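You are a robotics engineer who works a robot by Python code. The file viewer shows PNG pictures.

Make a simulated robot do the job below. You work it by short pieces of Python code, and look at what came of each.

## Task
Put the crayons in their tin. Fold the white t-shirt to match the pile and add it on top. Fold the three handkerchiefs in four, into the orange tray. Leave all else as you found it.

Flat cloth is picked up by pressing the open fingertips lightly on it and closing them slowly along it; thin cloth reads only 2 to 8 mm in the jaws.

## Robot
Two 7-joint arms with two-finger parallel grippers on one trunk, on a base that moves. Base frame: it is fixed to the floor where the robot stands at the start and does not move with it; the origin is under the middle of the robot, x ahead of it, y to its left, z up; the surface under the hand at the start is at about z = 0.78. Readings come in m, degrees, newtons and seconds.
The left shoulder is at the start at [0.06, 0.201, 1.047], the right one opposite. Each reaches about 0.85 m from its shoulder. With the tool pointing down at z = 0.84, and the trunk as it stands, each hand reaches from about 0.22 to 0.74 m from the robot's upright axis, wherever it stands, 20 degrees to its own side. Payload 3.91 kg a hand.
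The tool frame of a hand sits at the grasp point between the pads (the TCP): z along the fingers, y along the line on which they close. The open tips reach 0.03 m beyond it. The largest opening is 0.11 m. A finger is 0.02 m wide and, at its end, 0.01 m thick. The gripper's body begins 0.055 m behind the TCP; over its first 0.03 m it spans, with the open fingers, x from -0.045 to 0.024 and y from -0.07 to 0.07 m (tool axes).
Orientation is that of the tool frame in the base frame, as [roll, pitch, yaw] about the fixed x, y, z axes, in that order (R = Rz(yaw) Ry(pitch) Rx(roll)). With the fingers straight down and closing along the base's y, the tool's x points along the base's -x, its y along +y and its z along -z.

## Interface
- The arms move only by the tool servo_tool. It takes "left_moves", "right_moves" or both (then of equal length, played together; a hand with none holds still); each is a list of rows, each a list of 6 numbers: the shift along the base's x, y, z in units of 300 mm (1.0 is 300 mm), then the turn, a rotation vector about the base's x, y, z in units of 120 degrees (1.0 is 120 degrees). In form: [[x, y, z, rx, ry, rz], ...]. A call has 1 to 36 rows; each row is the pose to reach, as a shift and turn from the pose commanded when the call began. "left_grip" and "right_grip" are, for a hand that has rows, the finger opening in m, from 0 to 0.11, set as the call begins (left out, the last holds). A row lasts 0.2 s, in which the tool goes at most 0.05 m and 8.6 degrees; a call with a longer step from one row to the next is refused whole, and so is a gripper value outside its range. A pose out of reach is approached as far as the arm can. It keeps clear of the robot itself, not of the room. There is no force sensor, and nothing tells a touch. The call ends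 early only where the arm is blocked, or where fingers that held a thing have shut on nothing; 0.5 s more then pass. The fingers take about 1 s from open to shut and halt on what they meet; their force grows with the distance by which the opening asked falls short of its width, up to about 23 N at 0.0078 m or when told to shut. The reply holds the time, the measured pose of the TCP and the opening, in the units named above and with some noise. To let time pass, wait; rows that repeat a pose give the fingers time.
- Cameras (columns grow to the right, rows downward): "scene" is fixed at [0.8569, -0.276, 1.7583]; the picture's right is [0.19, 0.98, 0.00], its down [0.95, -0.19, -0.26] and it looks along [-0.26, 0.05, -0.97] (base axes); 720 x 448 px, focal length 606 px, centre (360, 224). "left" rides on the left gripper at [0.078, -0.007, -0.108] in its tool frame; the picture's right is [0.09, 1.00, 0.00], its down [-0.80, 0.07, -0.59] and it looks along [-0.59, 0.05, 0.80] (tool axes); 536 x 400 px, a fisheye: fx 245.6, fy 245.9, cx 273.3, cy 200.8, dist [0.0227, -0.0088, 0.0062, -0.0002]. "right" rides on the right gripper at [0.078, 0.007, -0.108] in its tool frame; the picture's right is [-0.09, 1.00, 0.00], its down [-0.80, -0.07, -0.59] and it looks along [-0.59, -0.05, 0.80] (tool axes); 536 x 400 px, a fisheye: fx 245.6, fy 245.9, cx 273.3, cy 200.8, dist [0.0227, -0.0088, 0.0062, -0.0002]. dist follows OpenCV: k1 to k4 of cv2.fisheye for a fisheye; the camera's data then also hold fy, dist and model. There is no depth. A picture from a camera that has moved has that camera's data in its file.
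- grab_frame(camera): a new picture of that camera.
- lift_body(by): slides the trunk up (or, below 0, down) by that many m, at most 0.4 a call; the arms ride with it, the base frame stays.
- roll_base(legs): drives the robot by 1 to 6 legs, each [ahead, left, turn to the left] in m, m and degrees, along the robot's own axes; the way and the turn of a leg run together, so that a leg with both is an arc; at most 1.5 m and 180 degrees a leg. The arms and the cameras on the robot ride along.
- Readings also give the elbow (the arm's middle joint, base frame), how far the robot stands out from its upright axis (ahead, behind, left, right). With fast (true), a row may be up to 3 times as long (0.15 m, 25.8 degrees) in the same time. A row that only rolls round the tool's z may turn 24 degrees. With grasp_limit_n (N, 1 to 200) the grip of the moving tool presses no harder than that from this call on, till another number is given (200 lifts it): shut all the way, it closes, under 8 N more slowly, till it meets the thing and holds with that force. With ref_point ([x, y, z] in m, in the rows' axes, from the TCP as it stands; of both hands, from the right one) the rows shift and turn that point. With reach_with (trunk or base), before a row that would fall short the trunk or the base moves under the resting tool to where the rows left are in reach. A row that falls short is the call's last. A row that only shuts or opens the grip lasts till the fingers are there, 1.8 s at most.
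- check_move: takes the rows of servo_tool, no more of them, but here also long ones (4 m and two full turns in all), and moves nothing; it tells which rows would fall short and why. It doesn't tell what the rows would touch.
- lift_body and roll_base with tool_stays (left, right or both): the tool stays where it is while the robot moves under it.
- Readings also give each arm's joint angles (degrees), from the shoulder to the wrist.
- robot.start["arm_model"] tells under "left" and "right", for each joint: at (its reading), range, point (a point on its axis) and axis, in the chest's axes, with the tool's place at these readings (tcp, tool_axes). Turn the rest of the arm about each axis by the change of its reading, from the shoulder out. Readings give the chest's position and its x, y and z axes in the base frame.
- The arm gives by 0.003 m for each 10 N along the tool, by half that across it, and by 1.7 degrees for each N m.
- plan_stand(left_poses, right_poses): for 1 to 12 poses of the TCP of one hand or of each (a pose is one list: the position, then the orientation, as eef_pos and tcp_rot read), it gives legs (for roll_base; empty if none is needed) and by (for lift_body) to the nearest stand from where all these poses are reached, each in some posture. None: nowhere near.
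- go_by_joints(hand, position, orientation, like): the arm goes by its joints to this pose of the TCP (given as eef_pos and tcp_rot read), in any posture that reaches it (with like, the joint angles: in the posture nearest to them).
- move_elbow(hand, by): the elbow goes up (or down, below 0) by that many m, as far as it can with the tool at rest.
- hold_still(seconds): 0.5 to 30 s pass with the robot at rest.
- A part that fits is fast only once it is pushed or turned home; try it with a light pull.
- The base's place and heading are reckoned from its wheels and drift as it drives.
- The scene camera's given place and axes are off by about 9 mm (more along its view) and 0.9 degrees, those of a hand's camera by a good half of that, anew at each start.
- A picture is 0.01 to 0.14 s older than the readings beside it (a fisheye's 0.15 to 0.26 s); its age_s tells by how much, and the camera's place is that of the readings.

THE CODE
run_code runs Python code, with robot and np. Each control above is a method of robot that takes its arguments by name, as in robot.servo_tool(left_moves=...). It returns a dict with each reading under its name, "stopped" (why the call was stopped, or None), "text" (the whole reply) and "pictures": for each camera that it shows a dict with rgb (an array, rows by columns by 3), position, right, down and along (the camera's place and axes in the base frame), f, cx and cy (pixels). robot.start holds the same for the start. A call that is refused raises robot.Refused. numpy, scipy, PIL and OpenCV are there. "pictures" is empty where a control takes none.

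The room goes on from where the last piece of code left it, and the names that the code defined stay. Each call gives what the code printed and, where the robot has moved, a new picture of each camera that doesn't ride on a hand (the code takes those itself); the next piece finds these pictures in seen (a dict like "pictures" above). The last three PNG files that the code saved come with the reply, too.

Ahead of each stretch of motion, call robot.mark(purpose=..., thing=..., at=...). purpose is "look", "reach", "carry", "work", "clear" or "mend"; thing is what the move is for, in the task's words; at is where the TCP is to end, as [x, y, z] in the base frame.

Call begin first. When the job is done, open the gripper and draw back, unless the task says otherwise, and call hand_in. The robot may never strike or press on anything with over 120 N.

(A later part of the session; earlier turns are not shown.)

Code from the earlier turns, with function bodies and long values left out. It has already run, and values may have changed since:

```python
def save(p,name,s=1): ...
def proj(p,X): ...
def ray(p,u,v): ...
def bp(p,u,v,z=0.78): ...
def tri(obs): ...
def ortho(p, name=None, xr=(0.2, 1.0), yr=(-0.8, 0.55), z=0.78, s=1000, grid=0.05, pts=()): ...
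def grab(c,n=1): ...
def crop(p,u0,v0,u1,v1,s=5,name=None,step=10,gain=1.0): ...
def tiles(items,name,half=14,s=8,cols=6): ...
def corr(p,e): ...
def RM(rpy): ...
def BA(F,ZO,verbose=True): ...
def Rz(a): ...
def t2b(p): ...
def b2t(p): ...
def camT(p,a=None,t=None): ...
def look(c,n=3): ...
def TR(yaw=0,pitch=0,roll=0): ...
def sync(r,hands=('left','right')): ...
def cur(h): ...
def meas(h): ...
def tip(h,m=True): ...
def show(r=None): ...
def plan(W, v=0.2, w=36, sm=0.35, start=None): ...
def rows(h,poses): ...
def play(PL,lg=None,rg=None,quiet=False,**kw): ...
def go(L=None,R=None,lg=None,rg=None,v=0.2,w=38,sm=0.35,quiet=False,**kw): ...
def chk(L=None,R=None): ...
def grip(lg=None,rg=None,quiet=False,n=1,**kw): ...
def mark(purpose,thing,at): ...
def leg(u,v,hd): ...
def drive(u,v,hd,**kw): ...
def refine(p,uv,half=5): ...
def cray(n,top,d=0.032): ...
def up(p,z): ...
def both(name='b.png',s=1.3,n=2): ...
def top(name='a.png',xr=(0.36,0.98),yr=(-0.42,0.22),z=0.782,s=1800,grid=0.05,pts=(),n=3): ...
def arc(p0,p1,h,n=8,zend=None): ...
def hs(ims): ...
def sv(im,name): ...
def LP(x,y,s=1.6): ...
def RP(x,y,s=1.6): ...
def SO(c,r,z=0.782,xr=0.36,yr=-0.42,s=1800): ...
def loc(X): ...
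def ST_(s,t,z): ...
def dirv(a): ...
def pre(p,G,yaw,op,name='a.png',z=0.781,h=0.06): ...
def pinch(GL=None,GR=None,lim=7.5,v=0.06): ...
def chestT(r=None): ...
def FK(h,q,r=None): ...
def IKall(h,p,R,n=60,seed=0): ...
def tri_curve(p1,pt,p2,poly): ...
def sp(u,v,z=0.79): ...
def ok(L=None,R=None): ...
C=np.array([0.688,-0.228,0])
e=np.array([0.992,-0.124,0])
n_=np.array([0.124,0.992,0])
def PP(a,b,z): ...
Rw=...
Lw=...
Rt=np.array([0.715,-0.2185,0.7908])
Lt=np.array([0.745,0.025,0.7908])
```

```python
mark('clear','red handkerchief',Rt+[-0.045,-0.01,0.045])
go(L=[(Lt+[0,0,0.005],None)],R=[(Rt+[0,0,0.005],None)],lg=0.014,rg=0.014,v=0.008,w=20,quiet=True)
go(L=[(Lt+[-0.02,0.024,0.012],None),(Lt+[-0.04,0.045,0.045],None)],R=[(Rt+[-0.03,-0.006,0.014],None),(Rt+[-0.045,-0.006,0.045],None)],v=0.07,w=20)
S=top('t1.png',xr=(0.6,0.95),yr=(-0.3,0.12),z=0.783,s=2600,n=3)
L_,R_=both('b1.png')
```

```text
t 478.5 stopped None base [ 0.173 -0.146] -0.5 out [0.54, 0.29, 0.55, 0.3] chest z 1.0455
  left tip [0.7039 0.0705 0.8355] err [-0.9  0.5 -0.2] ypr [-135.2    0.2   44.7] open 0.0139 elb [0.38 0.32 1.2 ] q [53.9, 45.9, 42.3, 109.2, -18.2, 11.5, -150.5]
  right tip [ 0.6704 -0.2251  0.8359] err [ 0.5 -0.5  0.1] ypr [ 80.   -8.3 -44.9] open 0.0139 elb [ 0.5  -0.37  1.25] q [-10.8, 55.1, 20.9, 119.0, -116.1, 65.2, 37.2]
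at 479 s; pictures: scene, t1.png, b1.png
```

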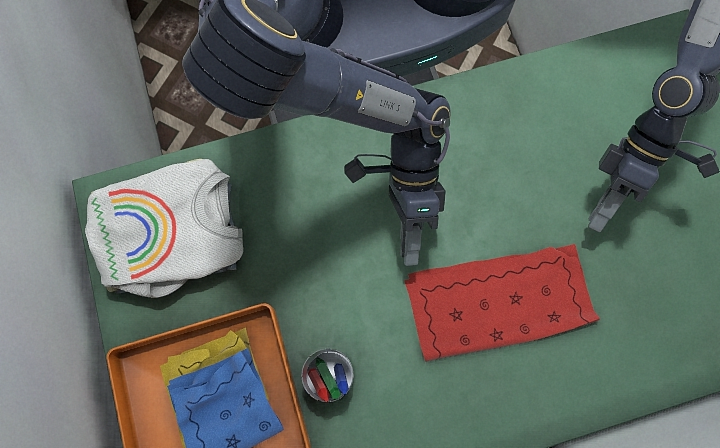

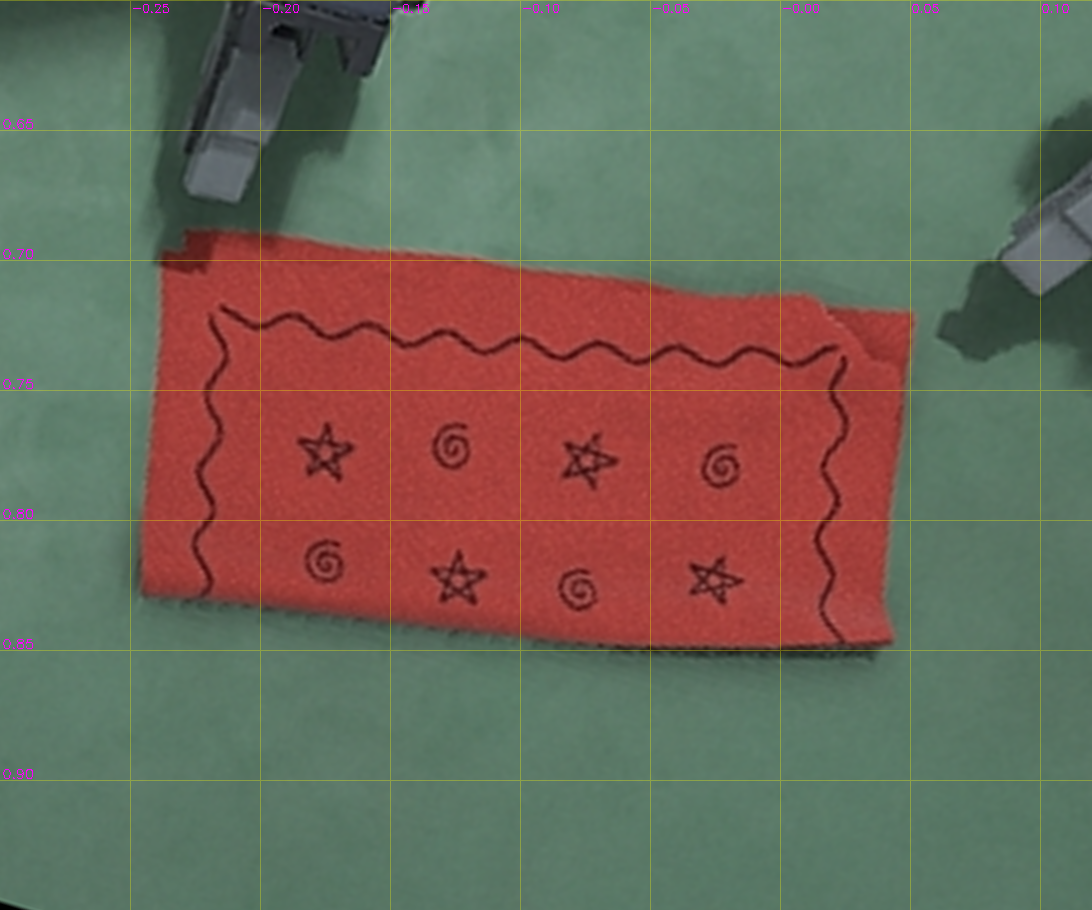

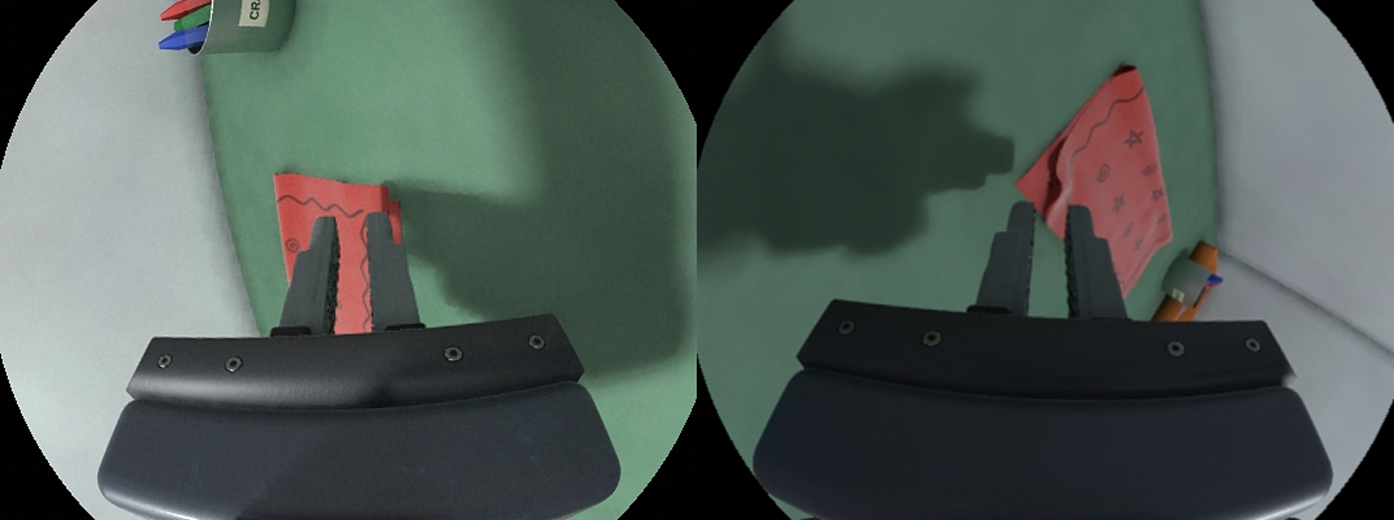

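```python
pL=look('left',4)
crop(pL,225,40,375,200,6,'c1.png')
S=top('t2.png',xr=(0.70,0.86),yr=(-0.06,0.08),z=0.784,s=6000,grid=0.02,n=5)
```

```text
at 479 s; pictures: c1.png, t2.png
```

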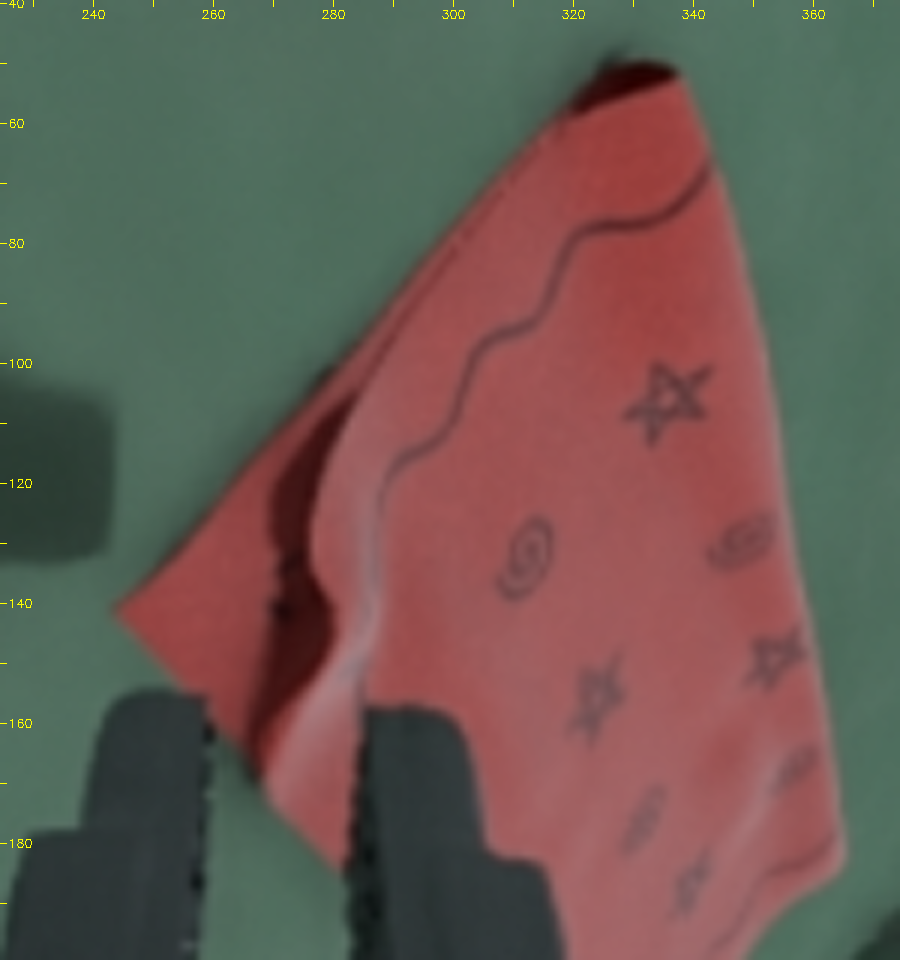

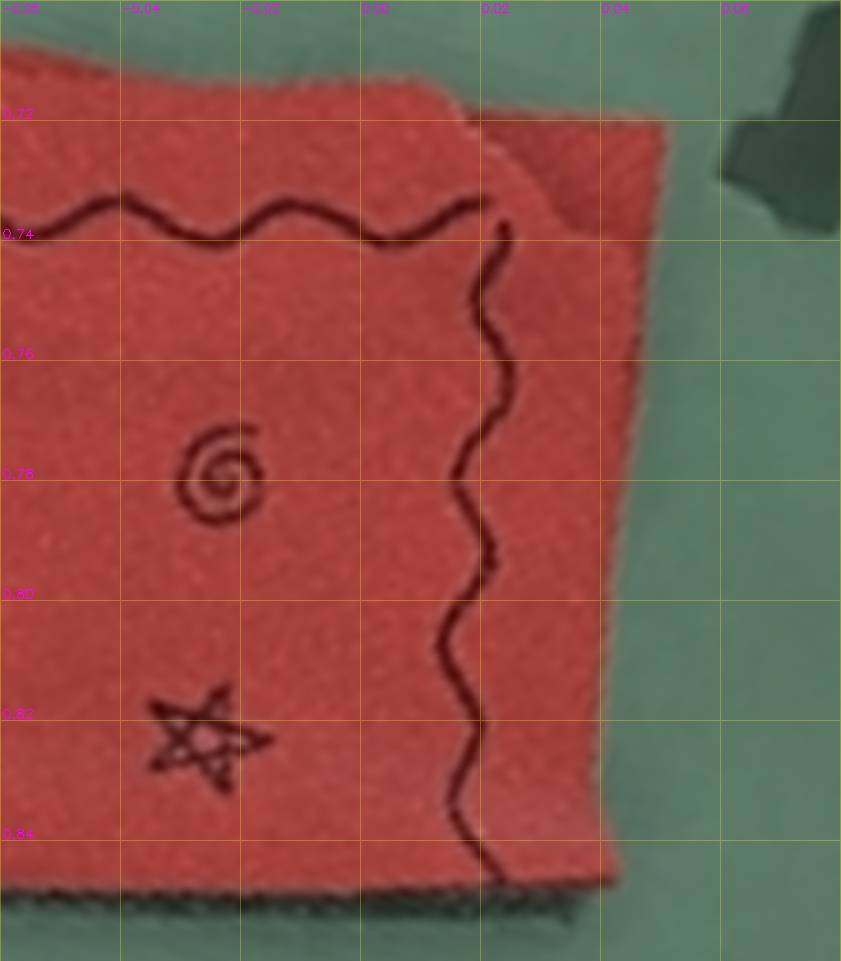

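```python
G=np.array([0.782,0.0155,0.7792]);RG=TR(-5.5,4.5,-0.5)
Rw=[(np.array([0.715,-0.13,0.865]),TR(42,-2,-22)),(G+[-0.004,0,0.045],RG)]
Lw=[(np.array([0.62,0.15,0.90]),TR(-120,0,30)),(np.array([0.55,0.2,0.94]),TR(-100,0,12))]
print(ok(Lw,Rw), ok(Lw+[Lw[-1]],Rw+[(G,RG)]))
if ok(Lw,Rw):
    mark('reach','red handkerchief',G)
    go(L=Lw,R=Rw,lg=0.08,rg=0.064,v=0.2,w=38)
    p=look('right',3);pre(p,G,-5.5,0.064,'a.png')
    S=top('t1.png',xr=(0.6,0.95),yr=(-0.3,0.12),z=0.783,s=2600,n=3)
```

```text
True True
t 482.0 stopped None base [ 0.173 -0.146] -0.5 out [0.64, 0.29, 0.46, 0.29] chest z 1.046
  left tip [0.5494 0.2004 0.9393] err [-0.6  0.4 -0.6] ypr [-1.002e+02 -1.000e-01  1.190e+01] open 0.0803 elb [0.25 0.18 1.36] q [47.2, 3.6, 26.8, 119.2, -21.2, 41.7, -108.7]
  right tip [0.7785 0.015  0.8239] err [ 0.5 -0.6 -0.3] ypr [-5.8  4.5 -0.3] open 0.0638 elb [ 0.53 -0.19  1.09] q [-28.6, 92.7, 34.8, 19.3, -55.8, 82.2, 48.9]
at 482 s; pictures: scene, a.png, t1.png
```

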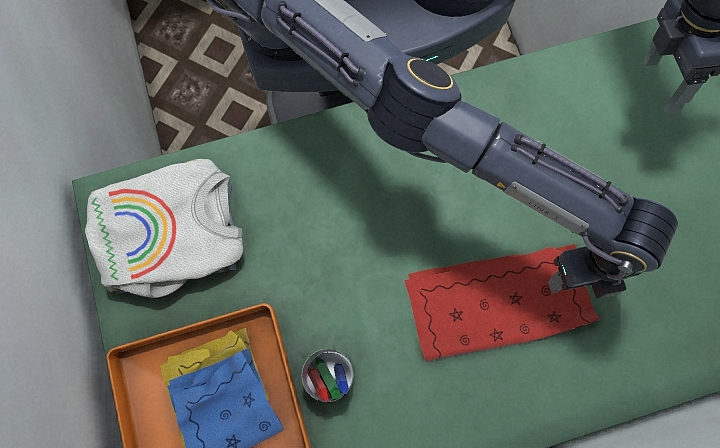

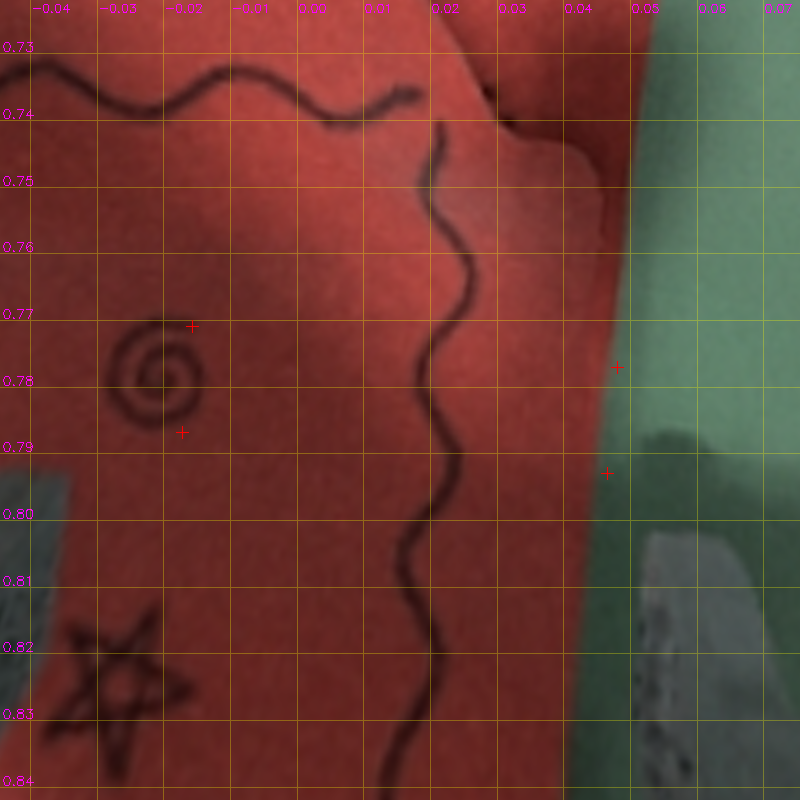

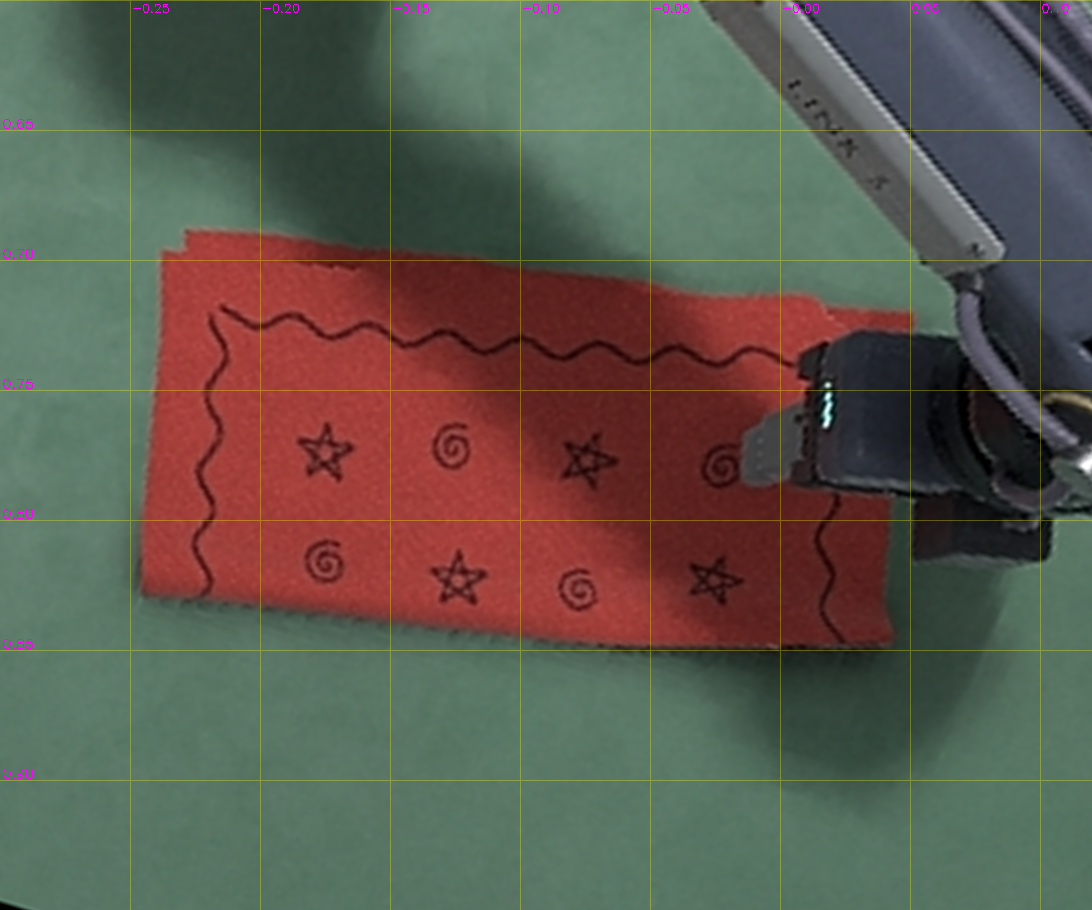

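```python
G=np.array([0.7825,0.0168,0.7794])
go(R=[(G,RG)],v=0.06,w=20)
p0=look('right',2)
go(R=[(G+np.array([-0.0027,-0.028,0]),None)],rg=0.0,grasp_limit_n=7.5,v=0.005)
p1=look('right',2)
crop(p0,150,60,400,260,4,'c0.png',step=20,gain=1.3);crop(p1,150,60,400,260,4,'c1.png',step=20,gain=1.3)
S=top('t1.png',xr=(0.6,0.95),yr=(-0.3,0.12),z=0.783,s=2600,n=3)
```

```text
t 483.4 stopped None base [ 0.173 -0.146] -0.5 out [0.65, 0.29, 0.46, 0.3] chest z 1.0461
  left tip [0.5493 0.2004 0.9394] err [-0.7  0.4 -0.5] ypr [-1.003e+02 -1.000e-01  1.190e+01] open 0.0803 elb [0.25 0.18 1.36] q [47.2, 3.6, 26.8, 119.2, -21.2, 41.6, -108.7]
  right tip [0.7828 0.0166 0.7815] err [ 0.3 -0.3  2.1] ypr [-5.7  4.5 -0.3] open 0.0635 elb [ 0.53 -0.18  1.06] q [-29.1, 98.6, 33.9, 13.2, -55.4, 80.1, 46.3]
t 494.2 stopped None base [ 0.173 -0.146] -0.5 out [0.65, 0.29, 0.46, 0.29] chest z 1.0456
  left tip [0.5493 0.2004 0.9393] err [-0.7  0.4 -0.6] ypr [-100.3   -0.    11.9] open 0.0803 elb [0.25 0.18 1.36] q [47.2, 3.6, 26.8, 119.2, -21.1, 41.7, -108.7]
  right tip [ 0.7806 -0.0105  0.7817] err [0.9 0.5 2.3] ypr [-5.5  4.3 -0.1] open 0.0038 elb [ 0.54 -0.23  1.08] q [-22.5, 91.9, 34.9, 29.2, -58.2, 75.7, 51.3]
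at 494 s; pictures: scene, c0.png, c1.png, t1.png
```

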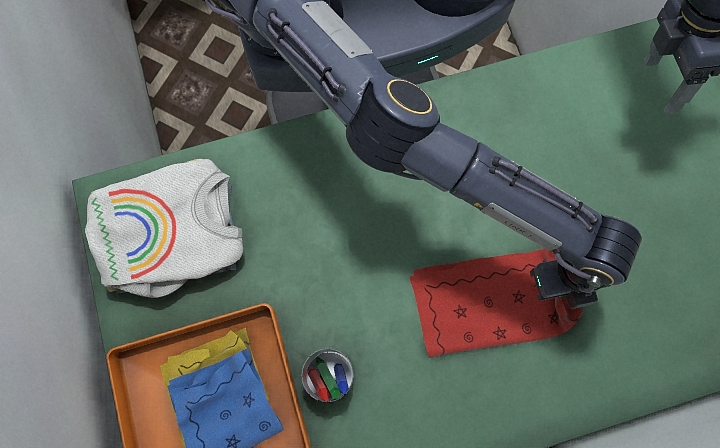

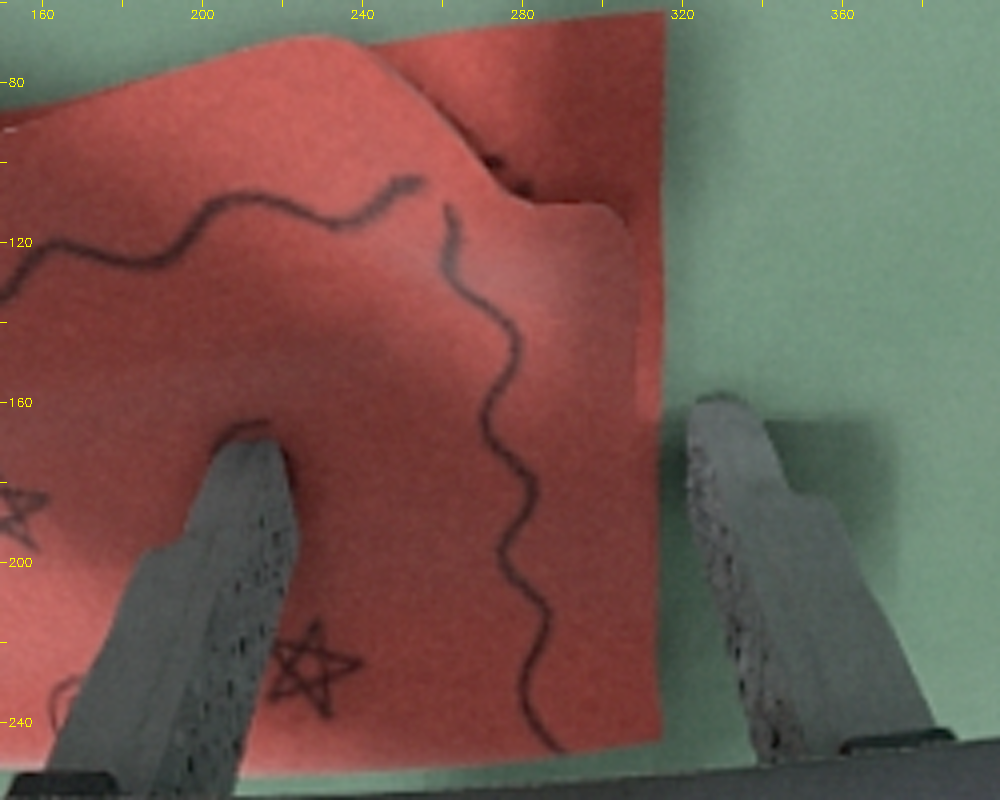

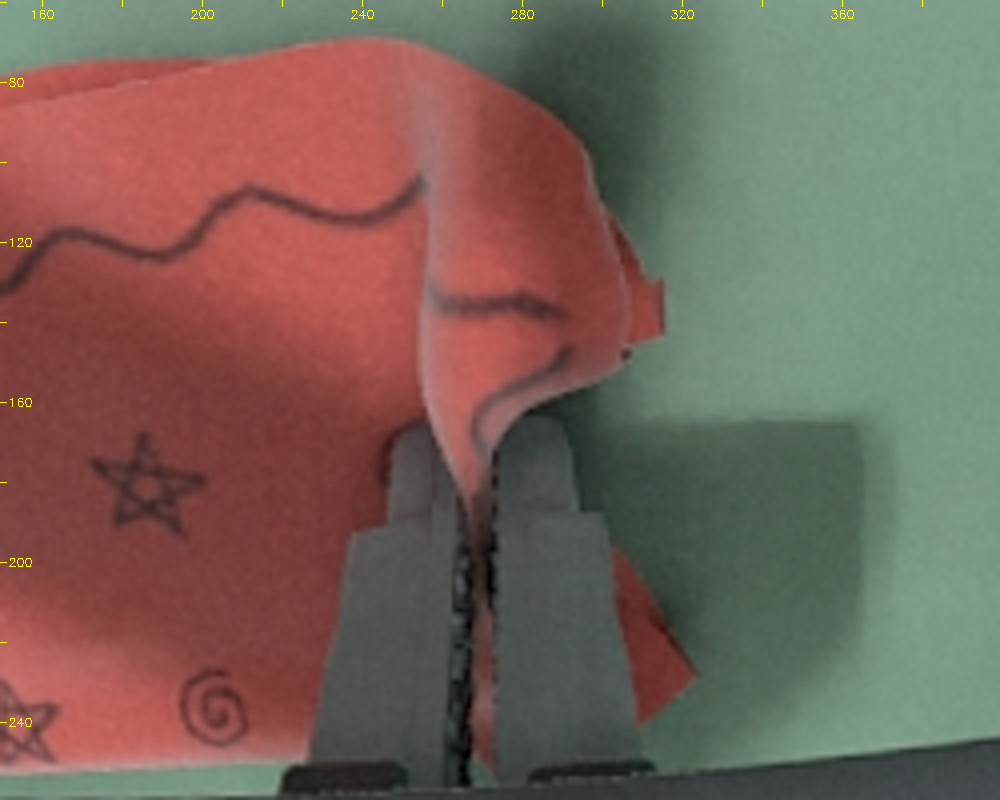

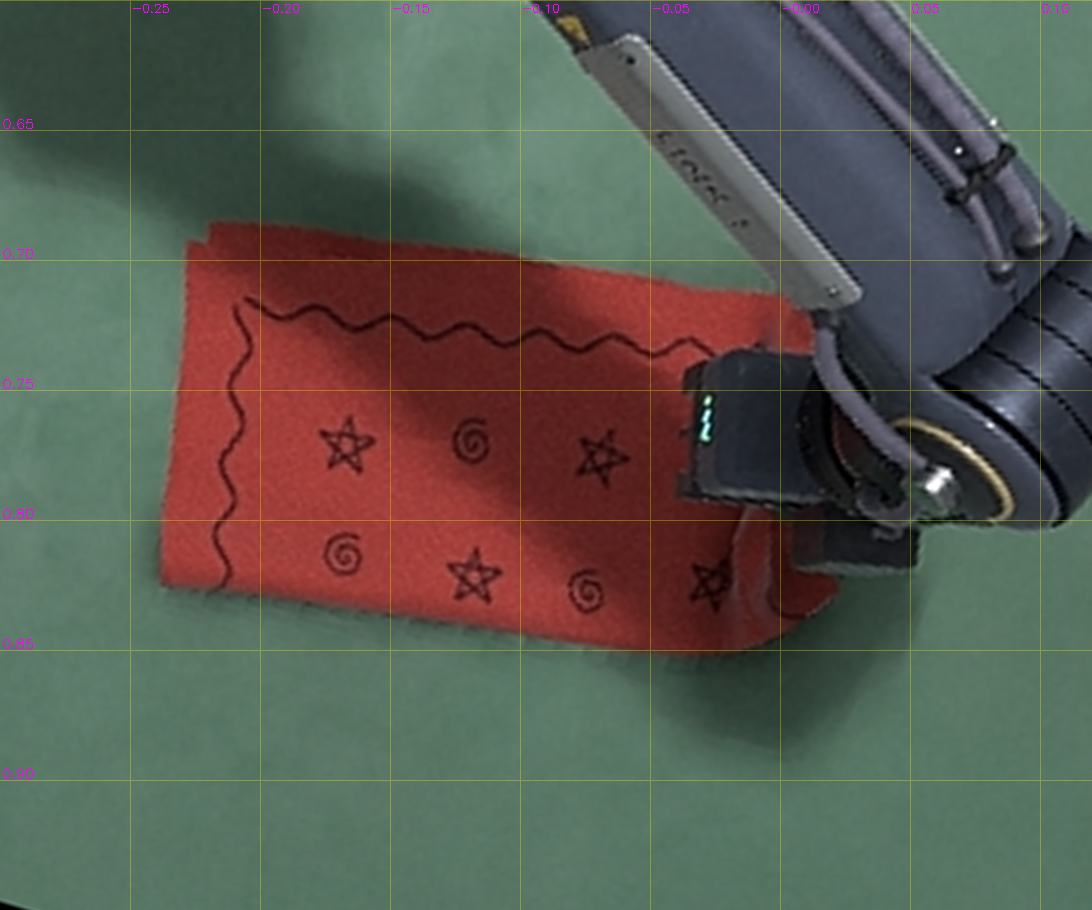

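```python
mark('carry','red handkerchief',np.array([0.798,-0.573,0.80]))
go(R=[(np.array([0.777,-0.018,0.84]),None)],rg=0.0,grasp_limit_n=16,v=0.08)
p1=look('right',2);pl=look('left',2)
crop(p1,120,20,420,260,3,'c1.png',step=20,gain=1.3)
save(pl['rgb'],'l.png') if False else None
crop(pl,0,0,536,400,2,'c0.png',step=40,gain=1.2)
S=top('t1.png',xr=(0.6,0.95),yr=(-0.3,0.12),z=0.783,s=2600,n=3)
```

```text
t 495.9 stopped None base [ 0.173 -0.146] -0.5 out [0.64, 0.29, 0.46, 0.29] chest z 1.0456
  left tip [0.5495 0.2002 0.9392] err [-0.5  0.3 -0.7] ypr [-100.3   -0.    11.9] open 0.0803 elb [0.25 0.18 1.36] q [47.2, 3.5, 26.8, 119.2, -21.1, 41.7, -108.8]
  right tip [ 0.7779 -0.0186  0.8396] err [ 1.  -0.7 -0.4] ypr [-5.5  4.2 -0.2] open 0.0035 elb [ 0.54 -0.24  1.12] q [-22.7, 84.9, 35.0, 33.5, -56.3, 79.4, 52.1]
at 496 s; pictures: scene, c1.png, c0.png, t1.png
```

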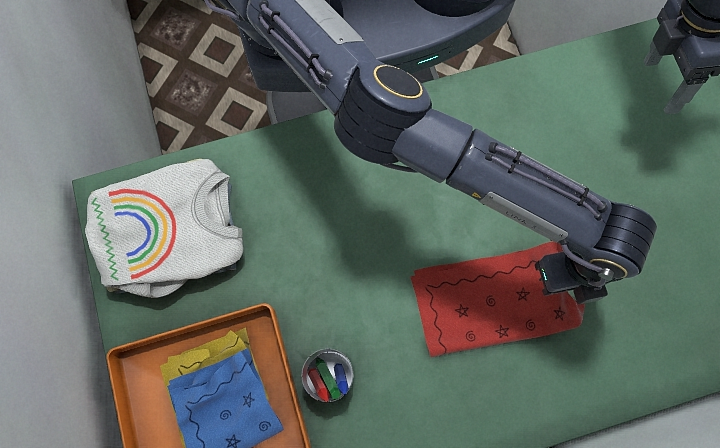

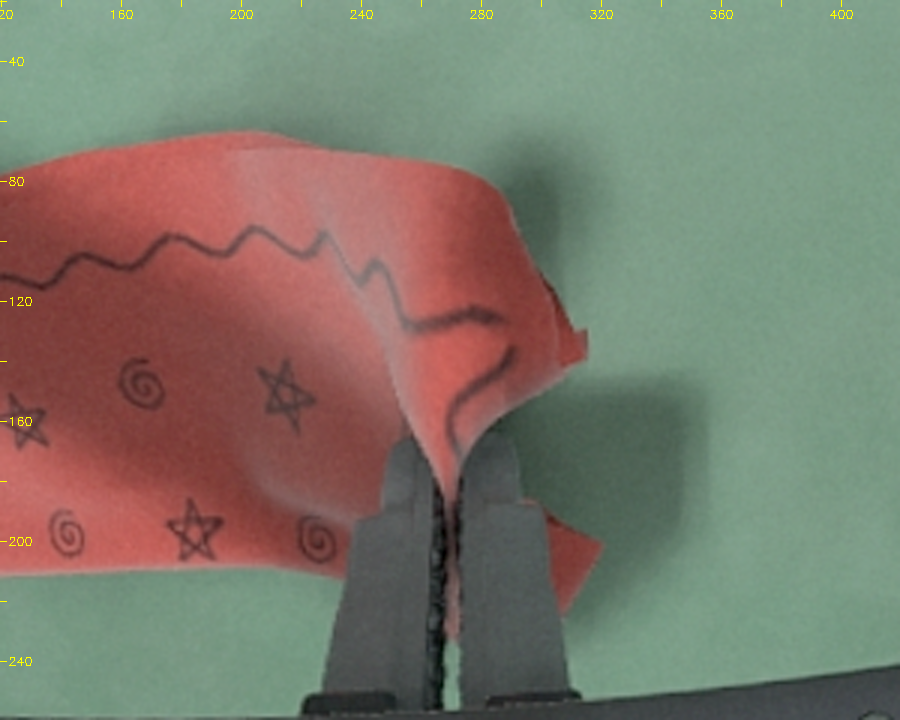

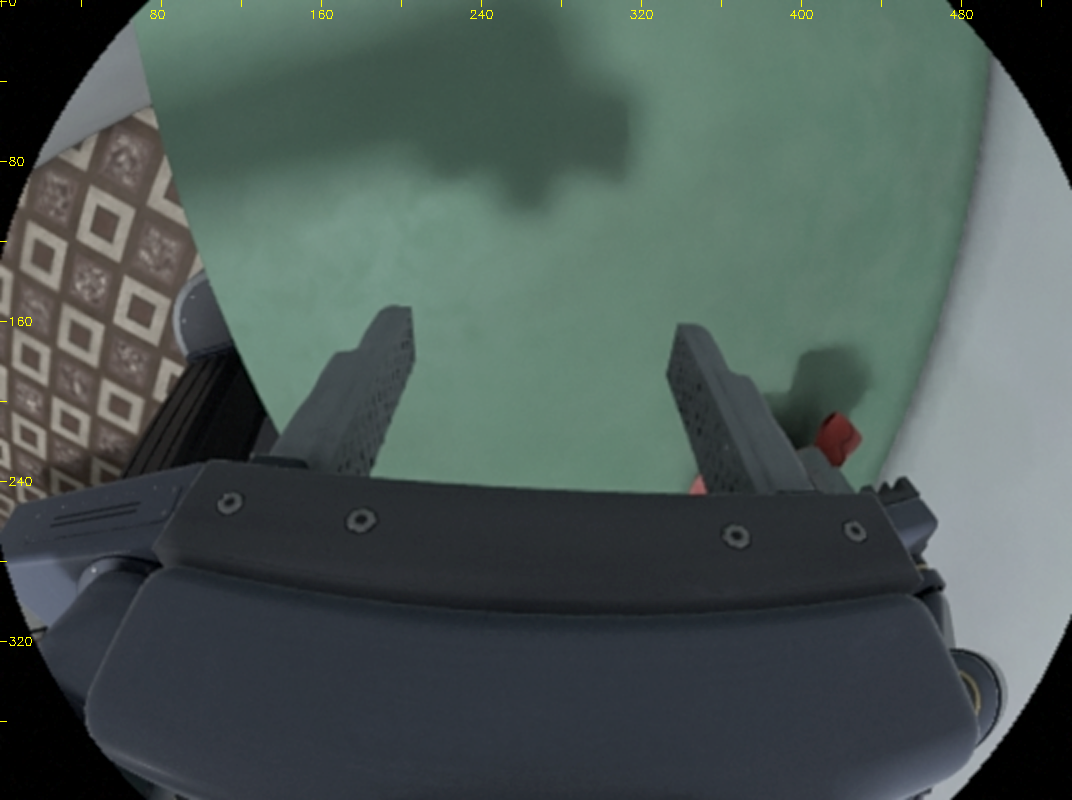

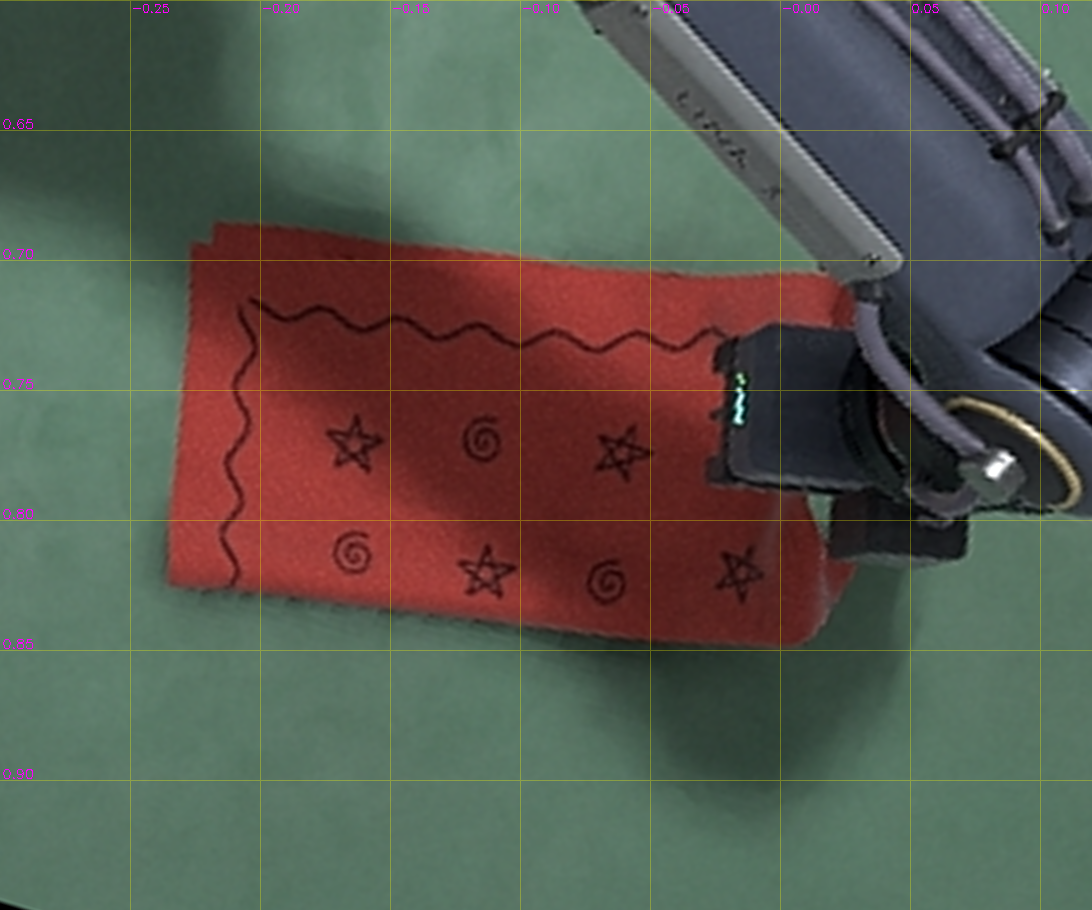

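```python
Rw=[(np.array([0.748,-0.055,0.925]),TR(-4,3,0)),(np.array([0.685,-0.115,1.035]),TR(2,0,0)),(np.array([0.675,-0.27,1.10]),TR(40,0,-6)),(np.array([0.69,-0.46,1.10]),TR(75,0,-9)),(np.array([0.70,-0.572,1.078]),TR(90,0,-10))]
print(ok(None,Rw))
if ok(None,Rw):
    go(R=Rw,v=0.16,w=30)
    p1=look('right',2)
    crop(p1,100,0,440,260,3,'c1.png',step=20,gain=1.2)
    S=top('t1.png',xr=(0.60,0.94),yr=(-0.74,-0.40),z=0.80,s=2800,n=3)
```

```text
True
t 502.2 stopped None base [ 0.173 -0.146] -0.5 out [0.57, 0.29, 0.46, 0.52] chest z 1.045
  left tip [0.5494 0.1989 0.9397] err [-0.6 -1.1 -0.2] ypr [-1.003e+02 -1.000e-01  1.190e+01] open 0.0803 elb [0.25 0.18 1.36] q [47.2, 3.6, 26.8, 119.0, -21.1, 41.8, -108.8]
  right tip [ 0.7001 -0.5722  1.0777] err [ 0.2 -0.2 -0.2] ypr [89.9 -0.  -9.7] open 0.0035 elb [ 0.35 -0.59  1.25] q [51.2, 35.1, 67.9, 64.8, -53.5, 90.8, -87.1]
at 503 s; pictures: scene, c1.png, t1.png
```

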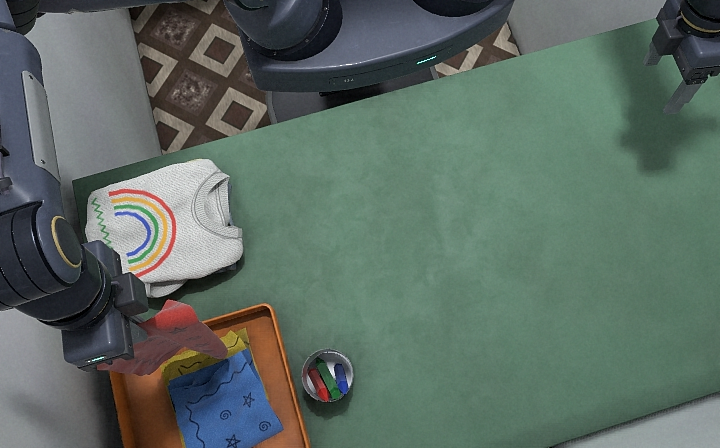

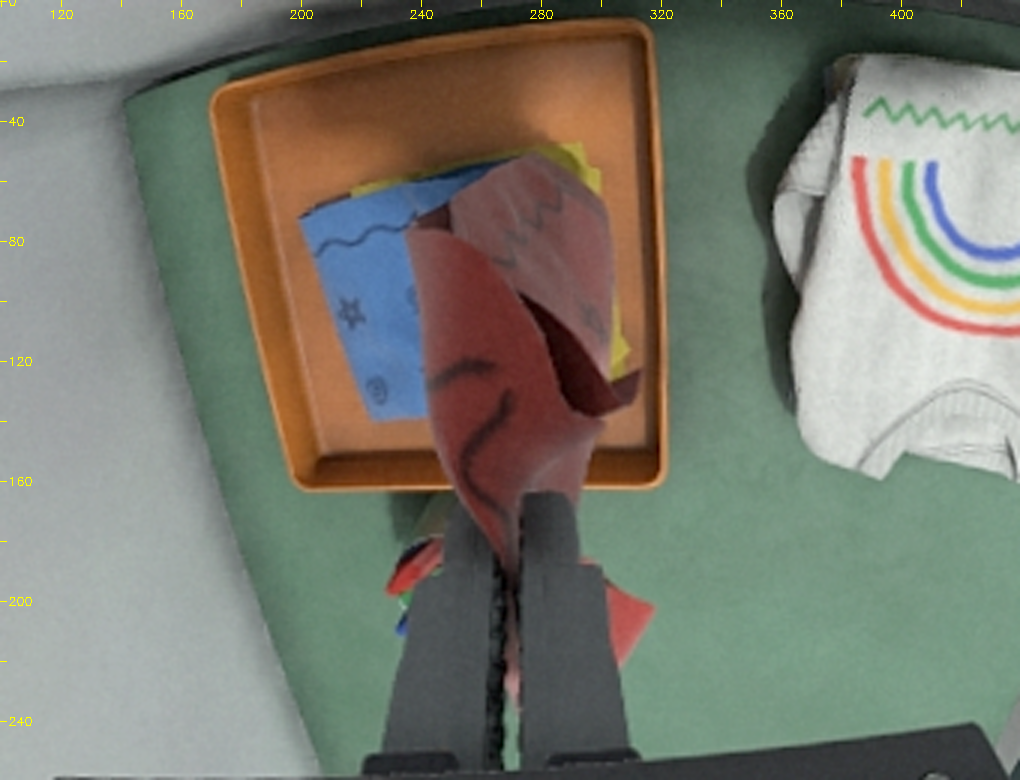

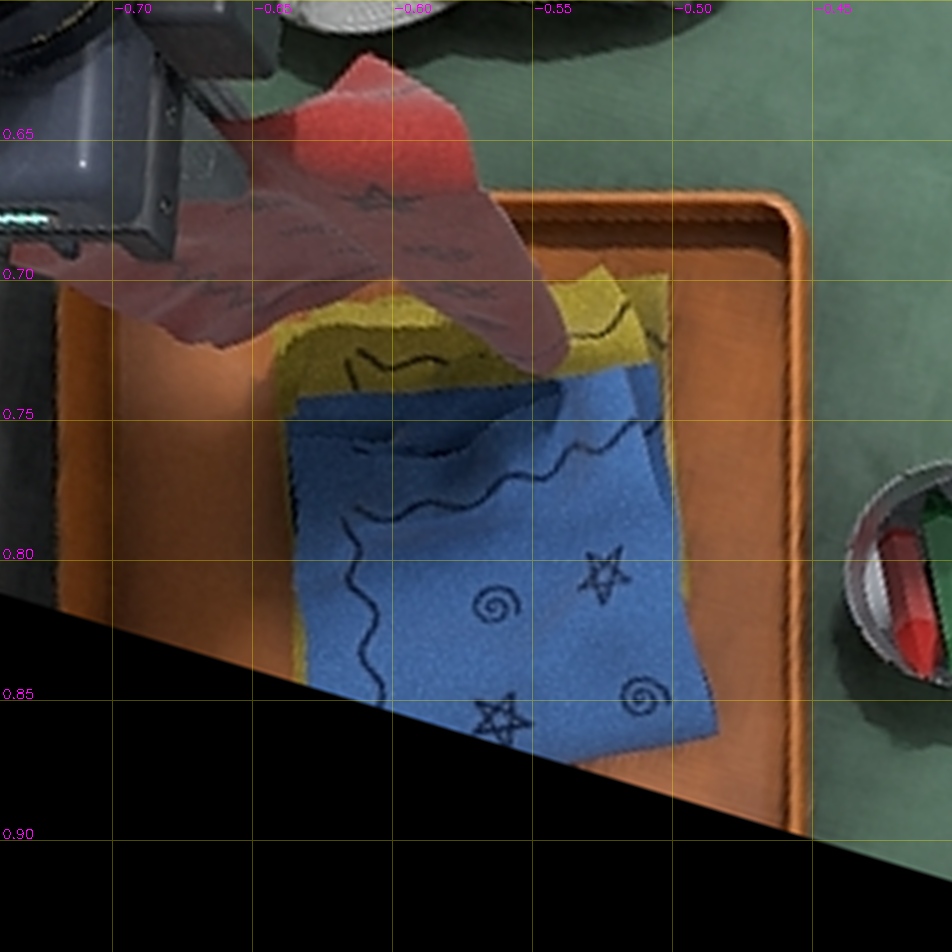

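```python
S=look('scene',5);p1=look('right',4)
crop(S,90,290,250,390,6,'c0.png',step=10,gain=1.2)
crop(p1,220,40,330,150,8,'c1.png',step=10,gain=1.5)
import inspect
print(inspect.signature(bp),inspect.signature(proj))
for (u,v) in ((226,356),(163,375)):
    for z in (0.83,0.84,0.85,0.86,0.87):
        X=bp(S,u,v,z);print(u,v,np.round(X,3),np.round(proj(p1,X),1))
```

```text
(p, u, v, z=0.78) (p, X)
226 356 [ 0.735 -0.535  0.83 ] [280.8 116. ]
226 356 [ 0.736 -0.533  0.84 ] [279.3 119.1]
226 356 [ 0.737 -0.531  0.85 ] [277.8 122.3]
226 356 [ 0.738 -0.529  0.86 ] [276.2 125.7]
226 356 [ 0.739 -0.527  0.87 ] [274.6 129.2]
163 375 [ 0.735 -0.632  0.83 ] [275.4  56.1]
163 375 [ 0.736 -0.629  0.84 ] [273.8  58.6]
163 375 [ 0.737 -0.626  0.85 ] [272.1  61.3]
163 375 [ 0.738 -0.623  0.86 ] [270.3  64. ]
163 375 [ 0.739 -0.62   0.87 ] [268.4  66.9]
at 503 s; pictures: c0.png, c1.png
```

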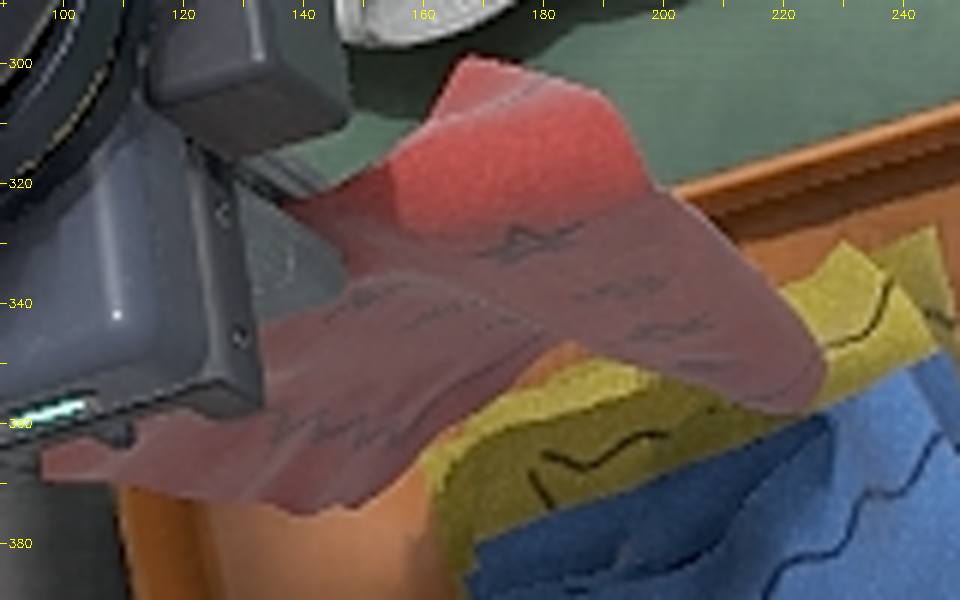

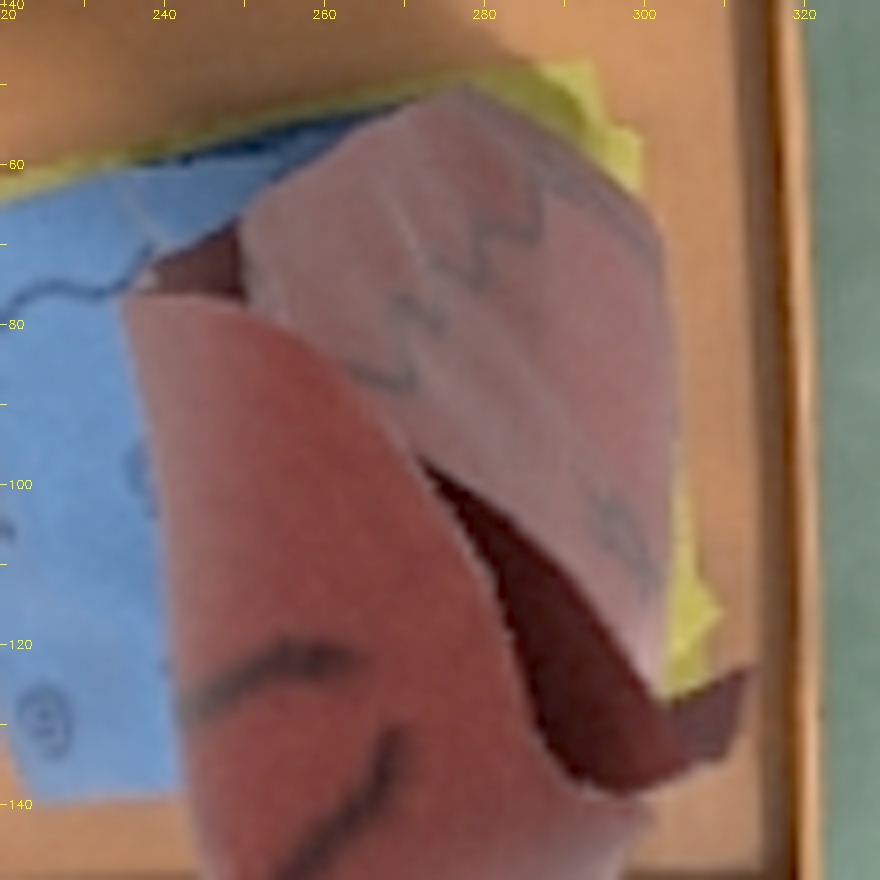

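```python
print(tri([(S,148,374),(p1,277,50.5)]))
print(tri([(S,152,372),(p1,277,50.5)]))
for z in (0.84,0.85,0.86):
    X=bp(S,184,346,z);print(np.round(X,3),np.round(proj(p1,X),1))
```

```text
(array([ 0.72855594, -0.64222402,  0.85875773]), [np.float64(0.001969654631240301), np.float64(0.0019696546312402644)])
(array([ 0.72822611, -0.64050053,  0.84946115]), [np.float64(0.0003387549270999263), np.float64(0.0003387549270998577)])
[ 0.704 -0.59   0.84 ] [297.7  83. ]
[ 0.705 -0.587  0.85 ] [296.3  85.9]
[ 0.706 -0.585  0.86 ] [294.9  89. ]
at 503 s; pictures: none, as the robot has not moved
```

```python
V=-0.567
Rw=[(np.array([0.694,V,1.048]),TR(91,4.5,-7)),(np.array([0.735,V,1.028]),TR(92,4.5,-7)),(np.array([0.783,V+0.001,0.993]),TR(92,4.5,-11)),(np.array([0.825,V+0.002,0.942]),TR(93,4.5,-16))]
print(ok(None,Rw))
if ok(None,Rw):
    mark('work','red handkerchief',np.array([0.795,V,0.80]))
    go(R=Rw,v=0.07,w=20)
    p1=look('right',3)
    crop(p1,160,20,440,260,4,'c1.png',step=20,gain=1.2)
    S=top('t1.png',xr=(0.64,0.94),yr=(-0.74,-0.42),z=0.805,s=2800,n=3)
```

```text
True
t 506.9 stopped None base [ 0.173 -0.146] -0.5 out [0.69, 0.29, 0.46, 0.53] chest z 1.0456
  left tip [0.5495 0.199  0.9397] err [-0.5 -1.  -0.2] ypr [-1.003e+02 -1.000e-01  1.190e+01] open 0.0803 elb [0.25 0.18 1.36] q [47.3, 3.6, 26.8, 119.2, -21.1, 41.7, -108.8]
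  right tip [ 0.8254 -0.5652  0.9417] err [ 0.6 -0.2 -0.2] ypr [ 93.1   4.5 -15.7] open 0.0035 elb [ 0.45 -0.58  1.16] q [39.8, 57.4, 60.3, 48.8, -61.8, 77.1, -93.3]
at 507 s; pictures: scene, c1.png, t1.png
```

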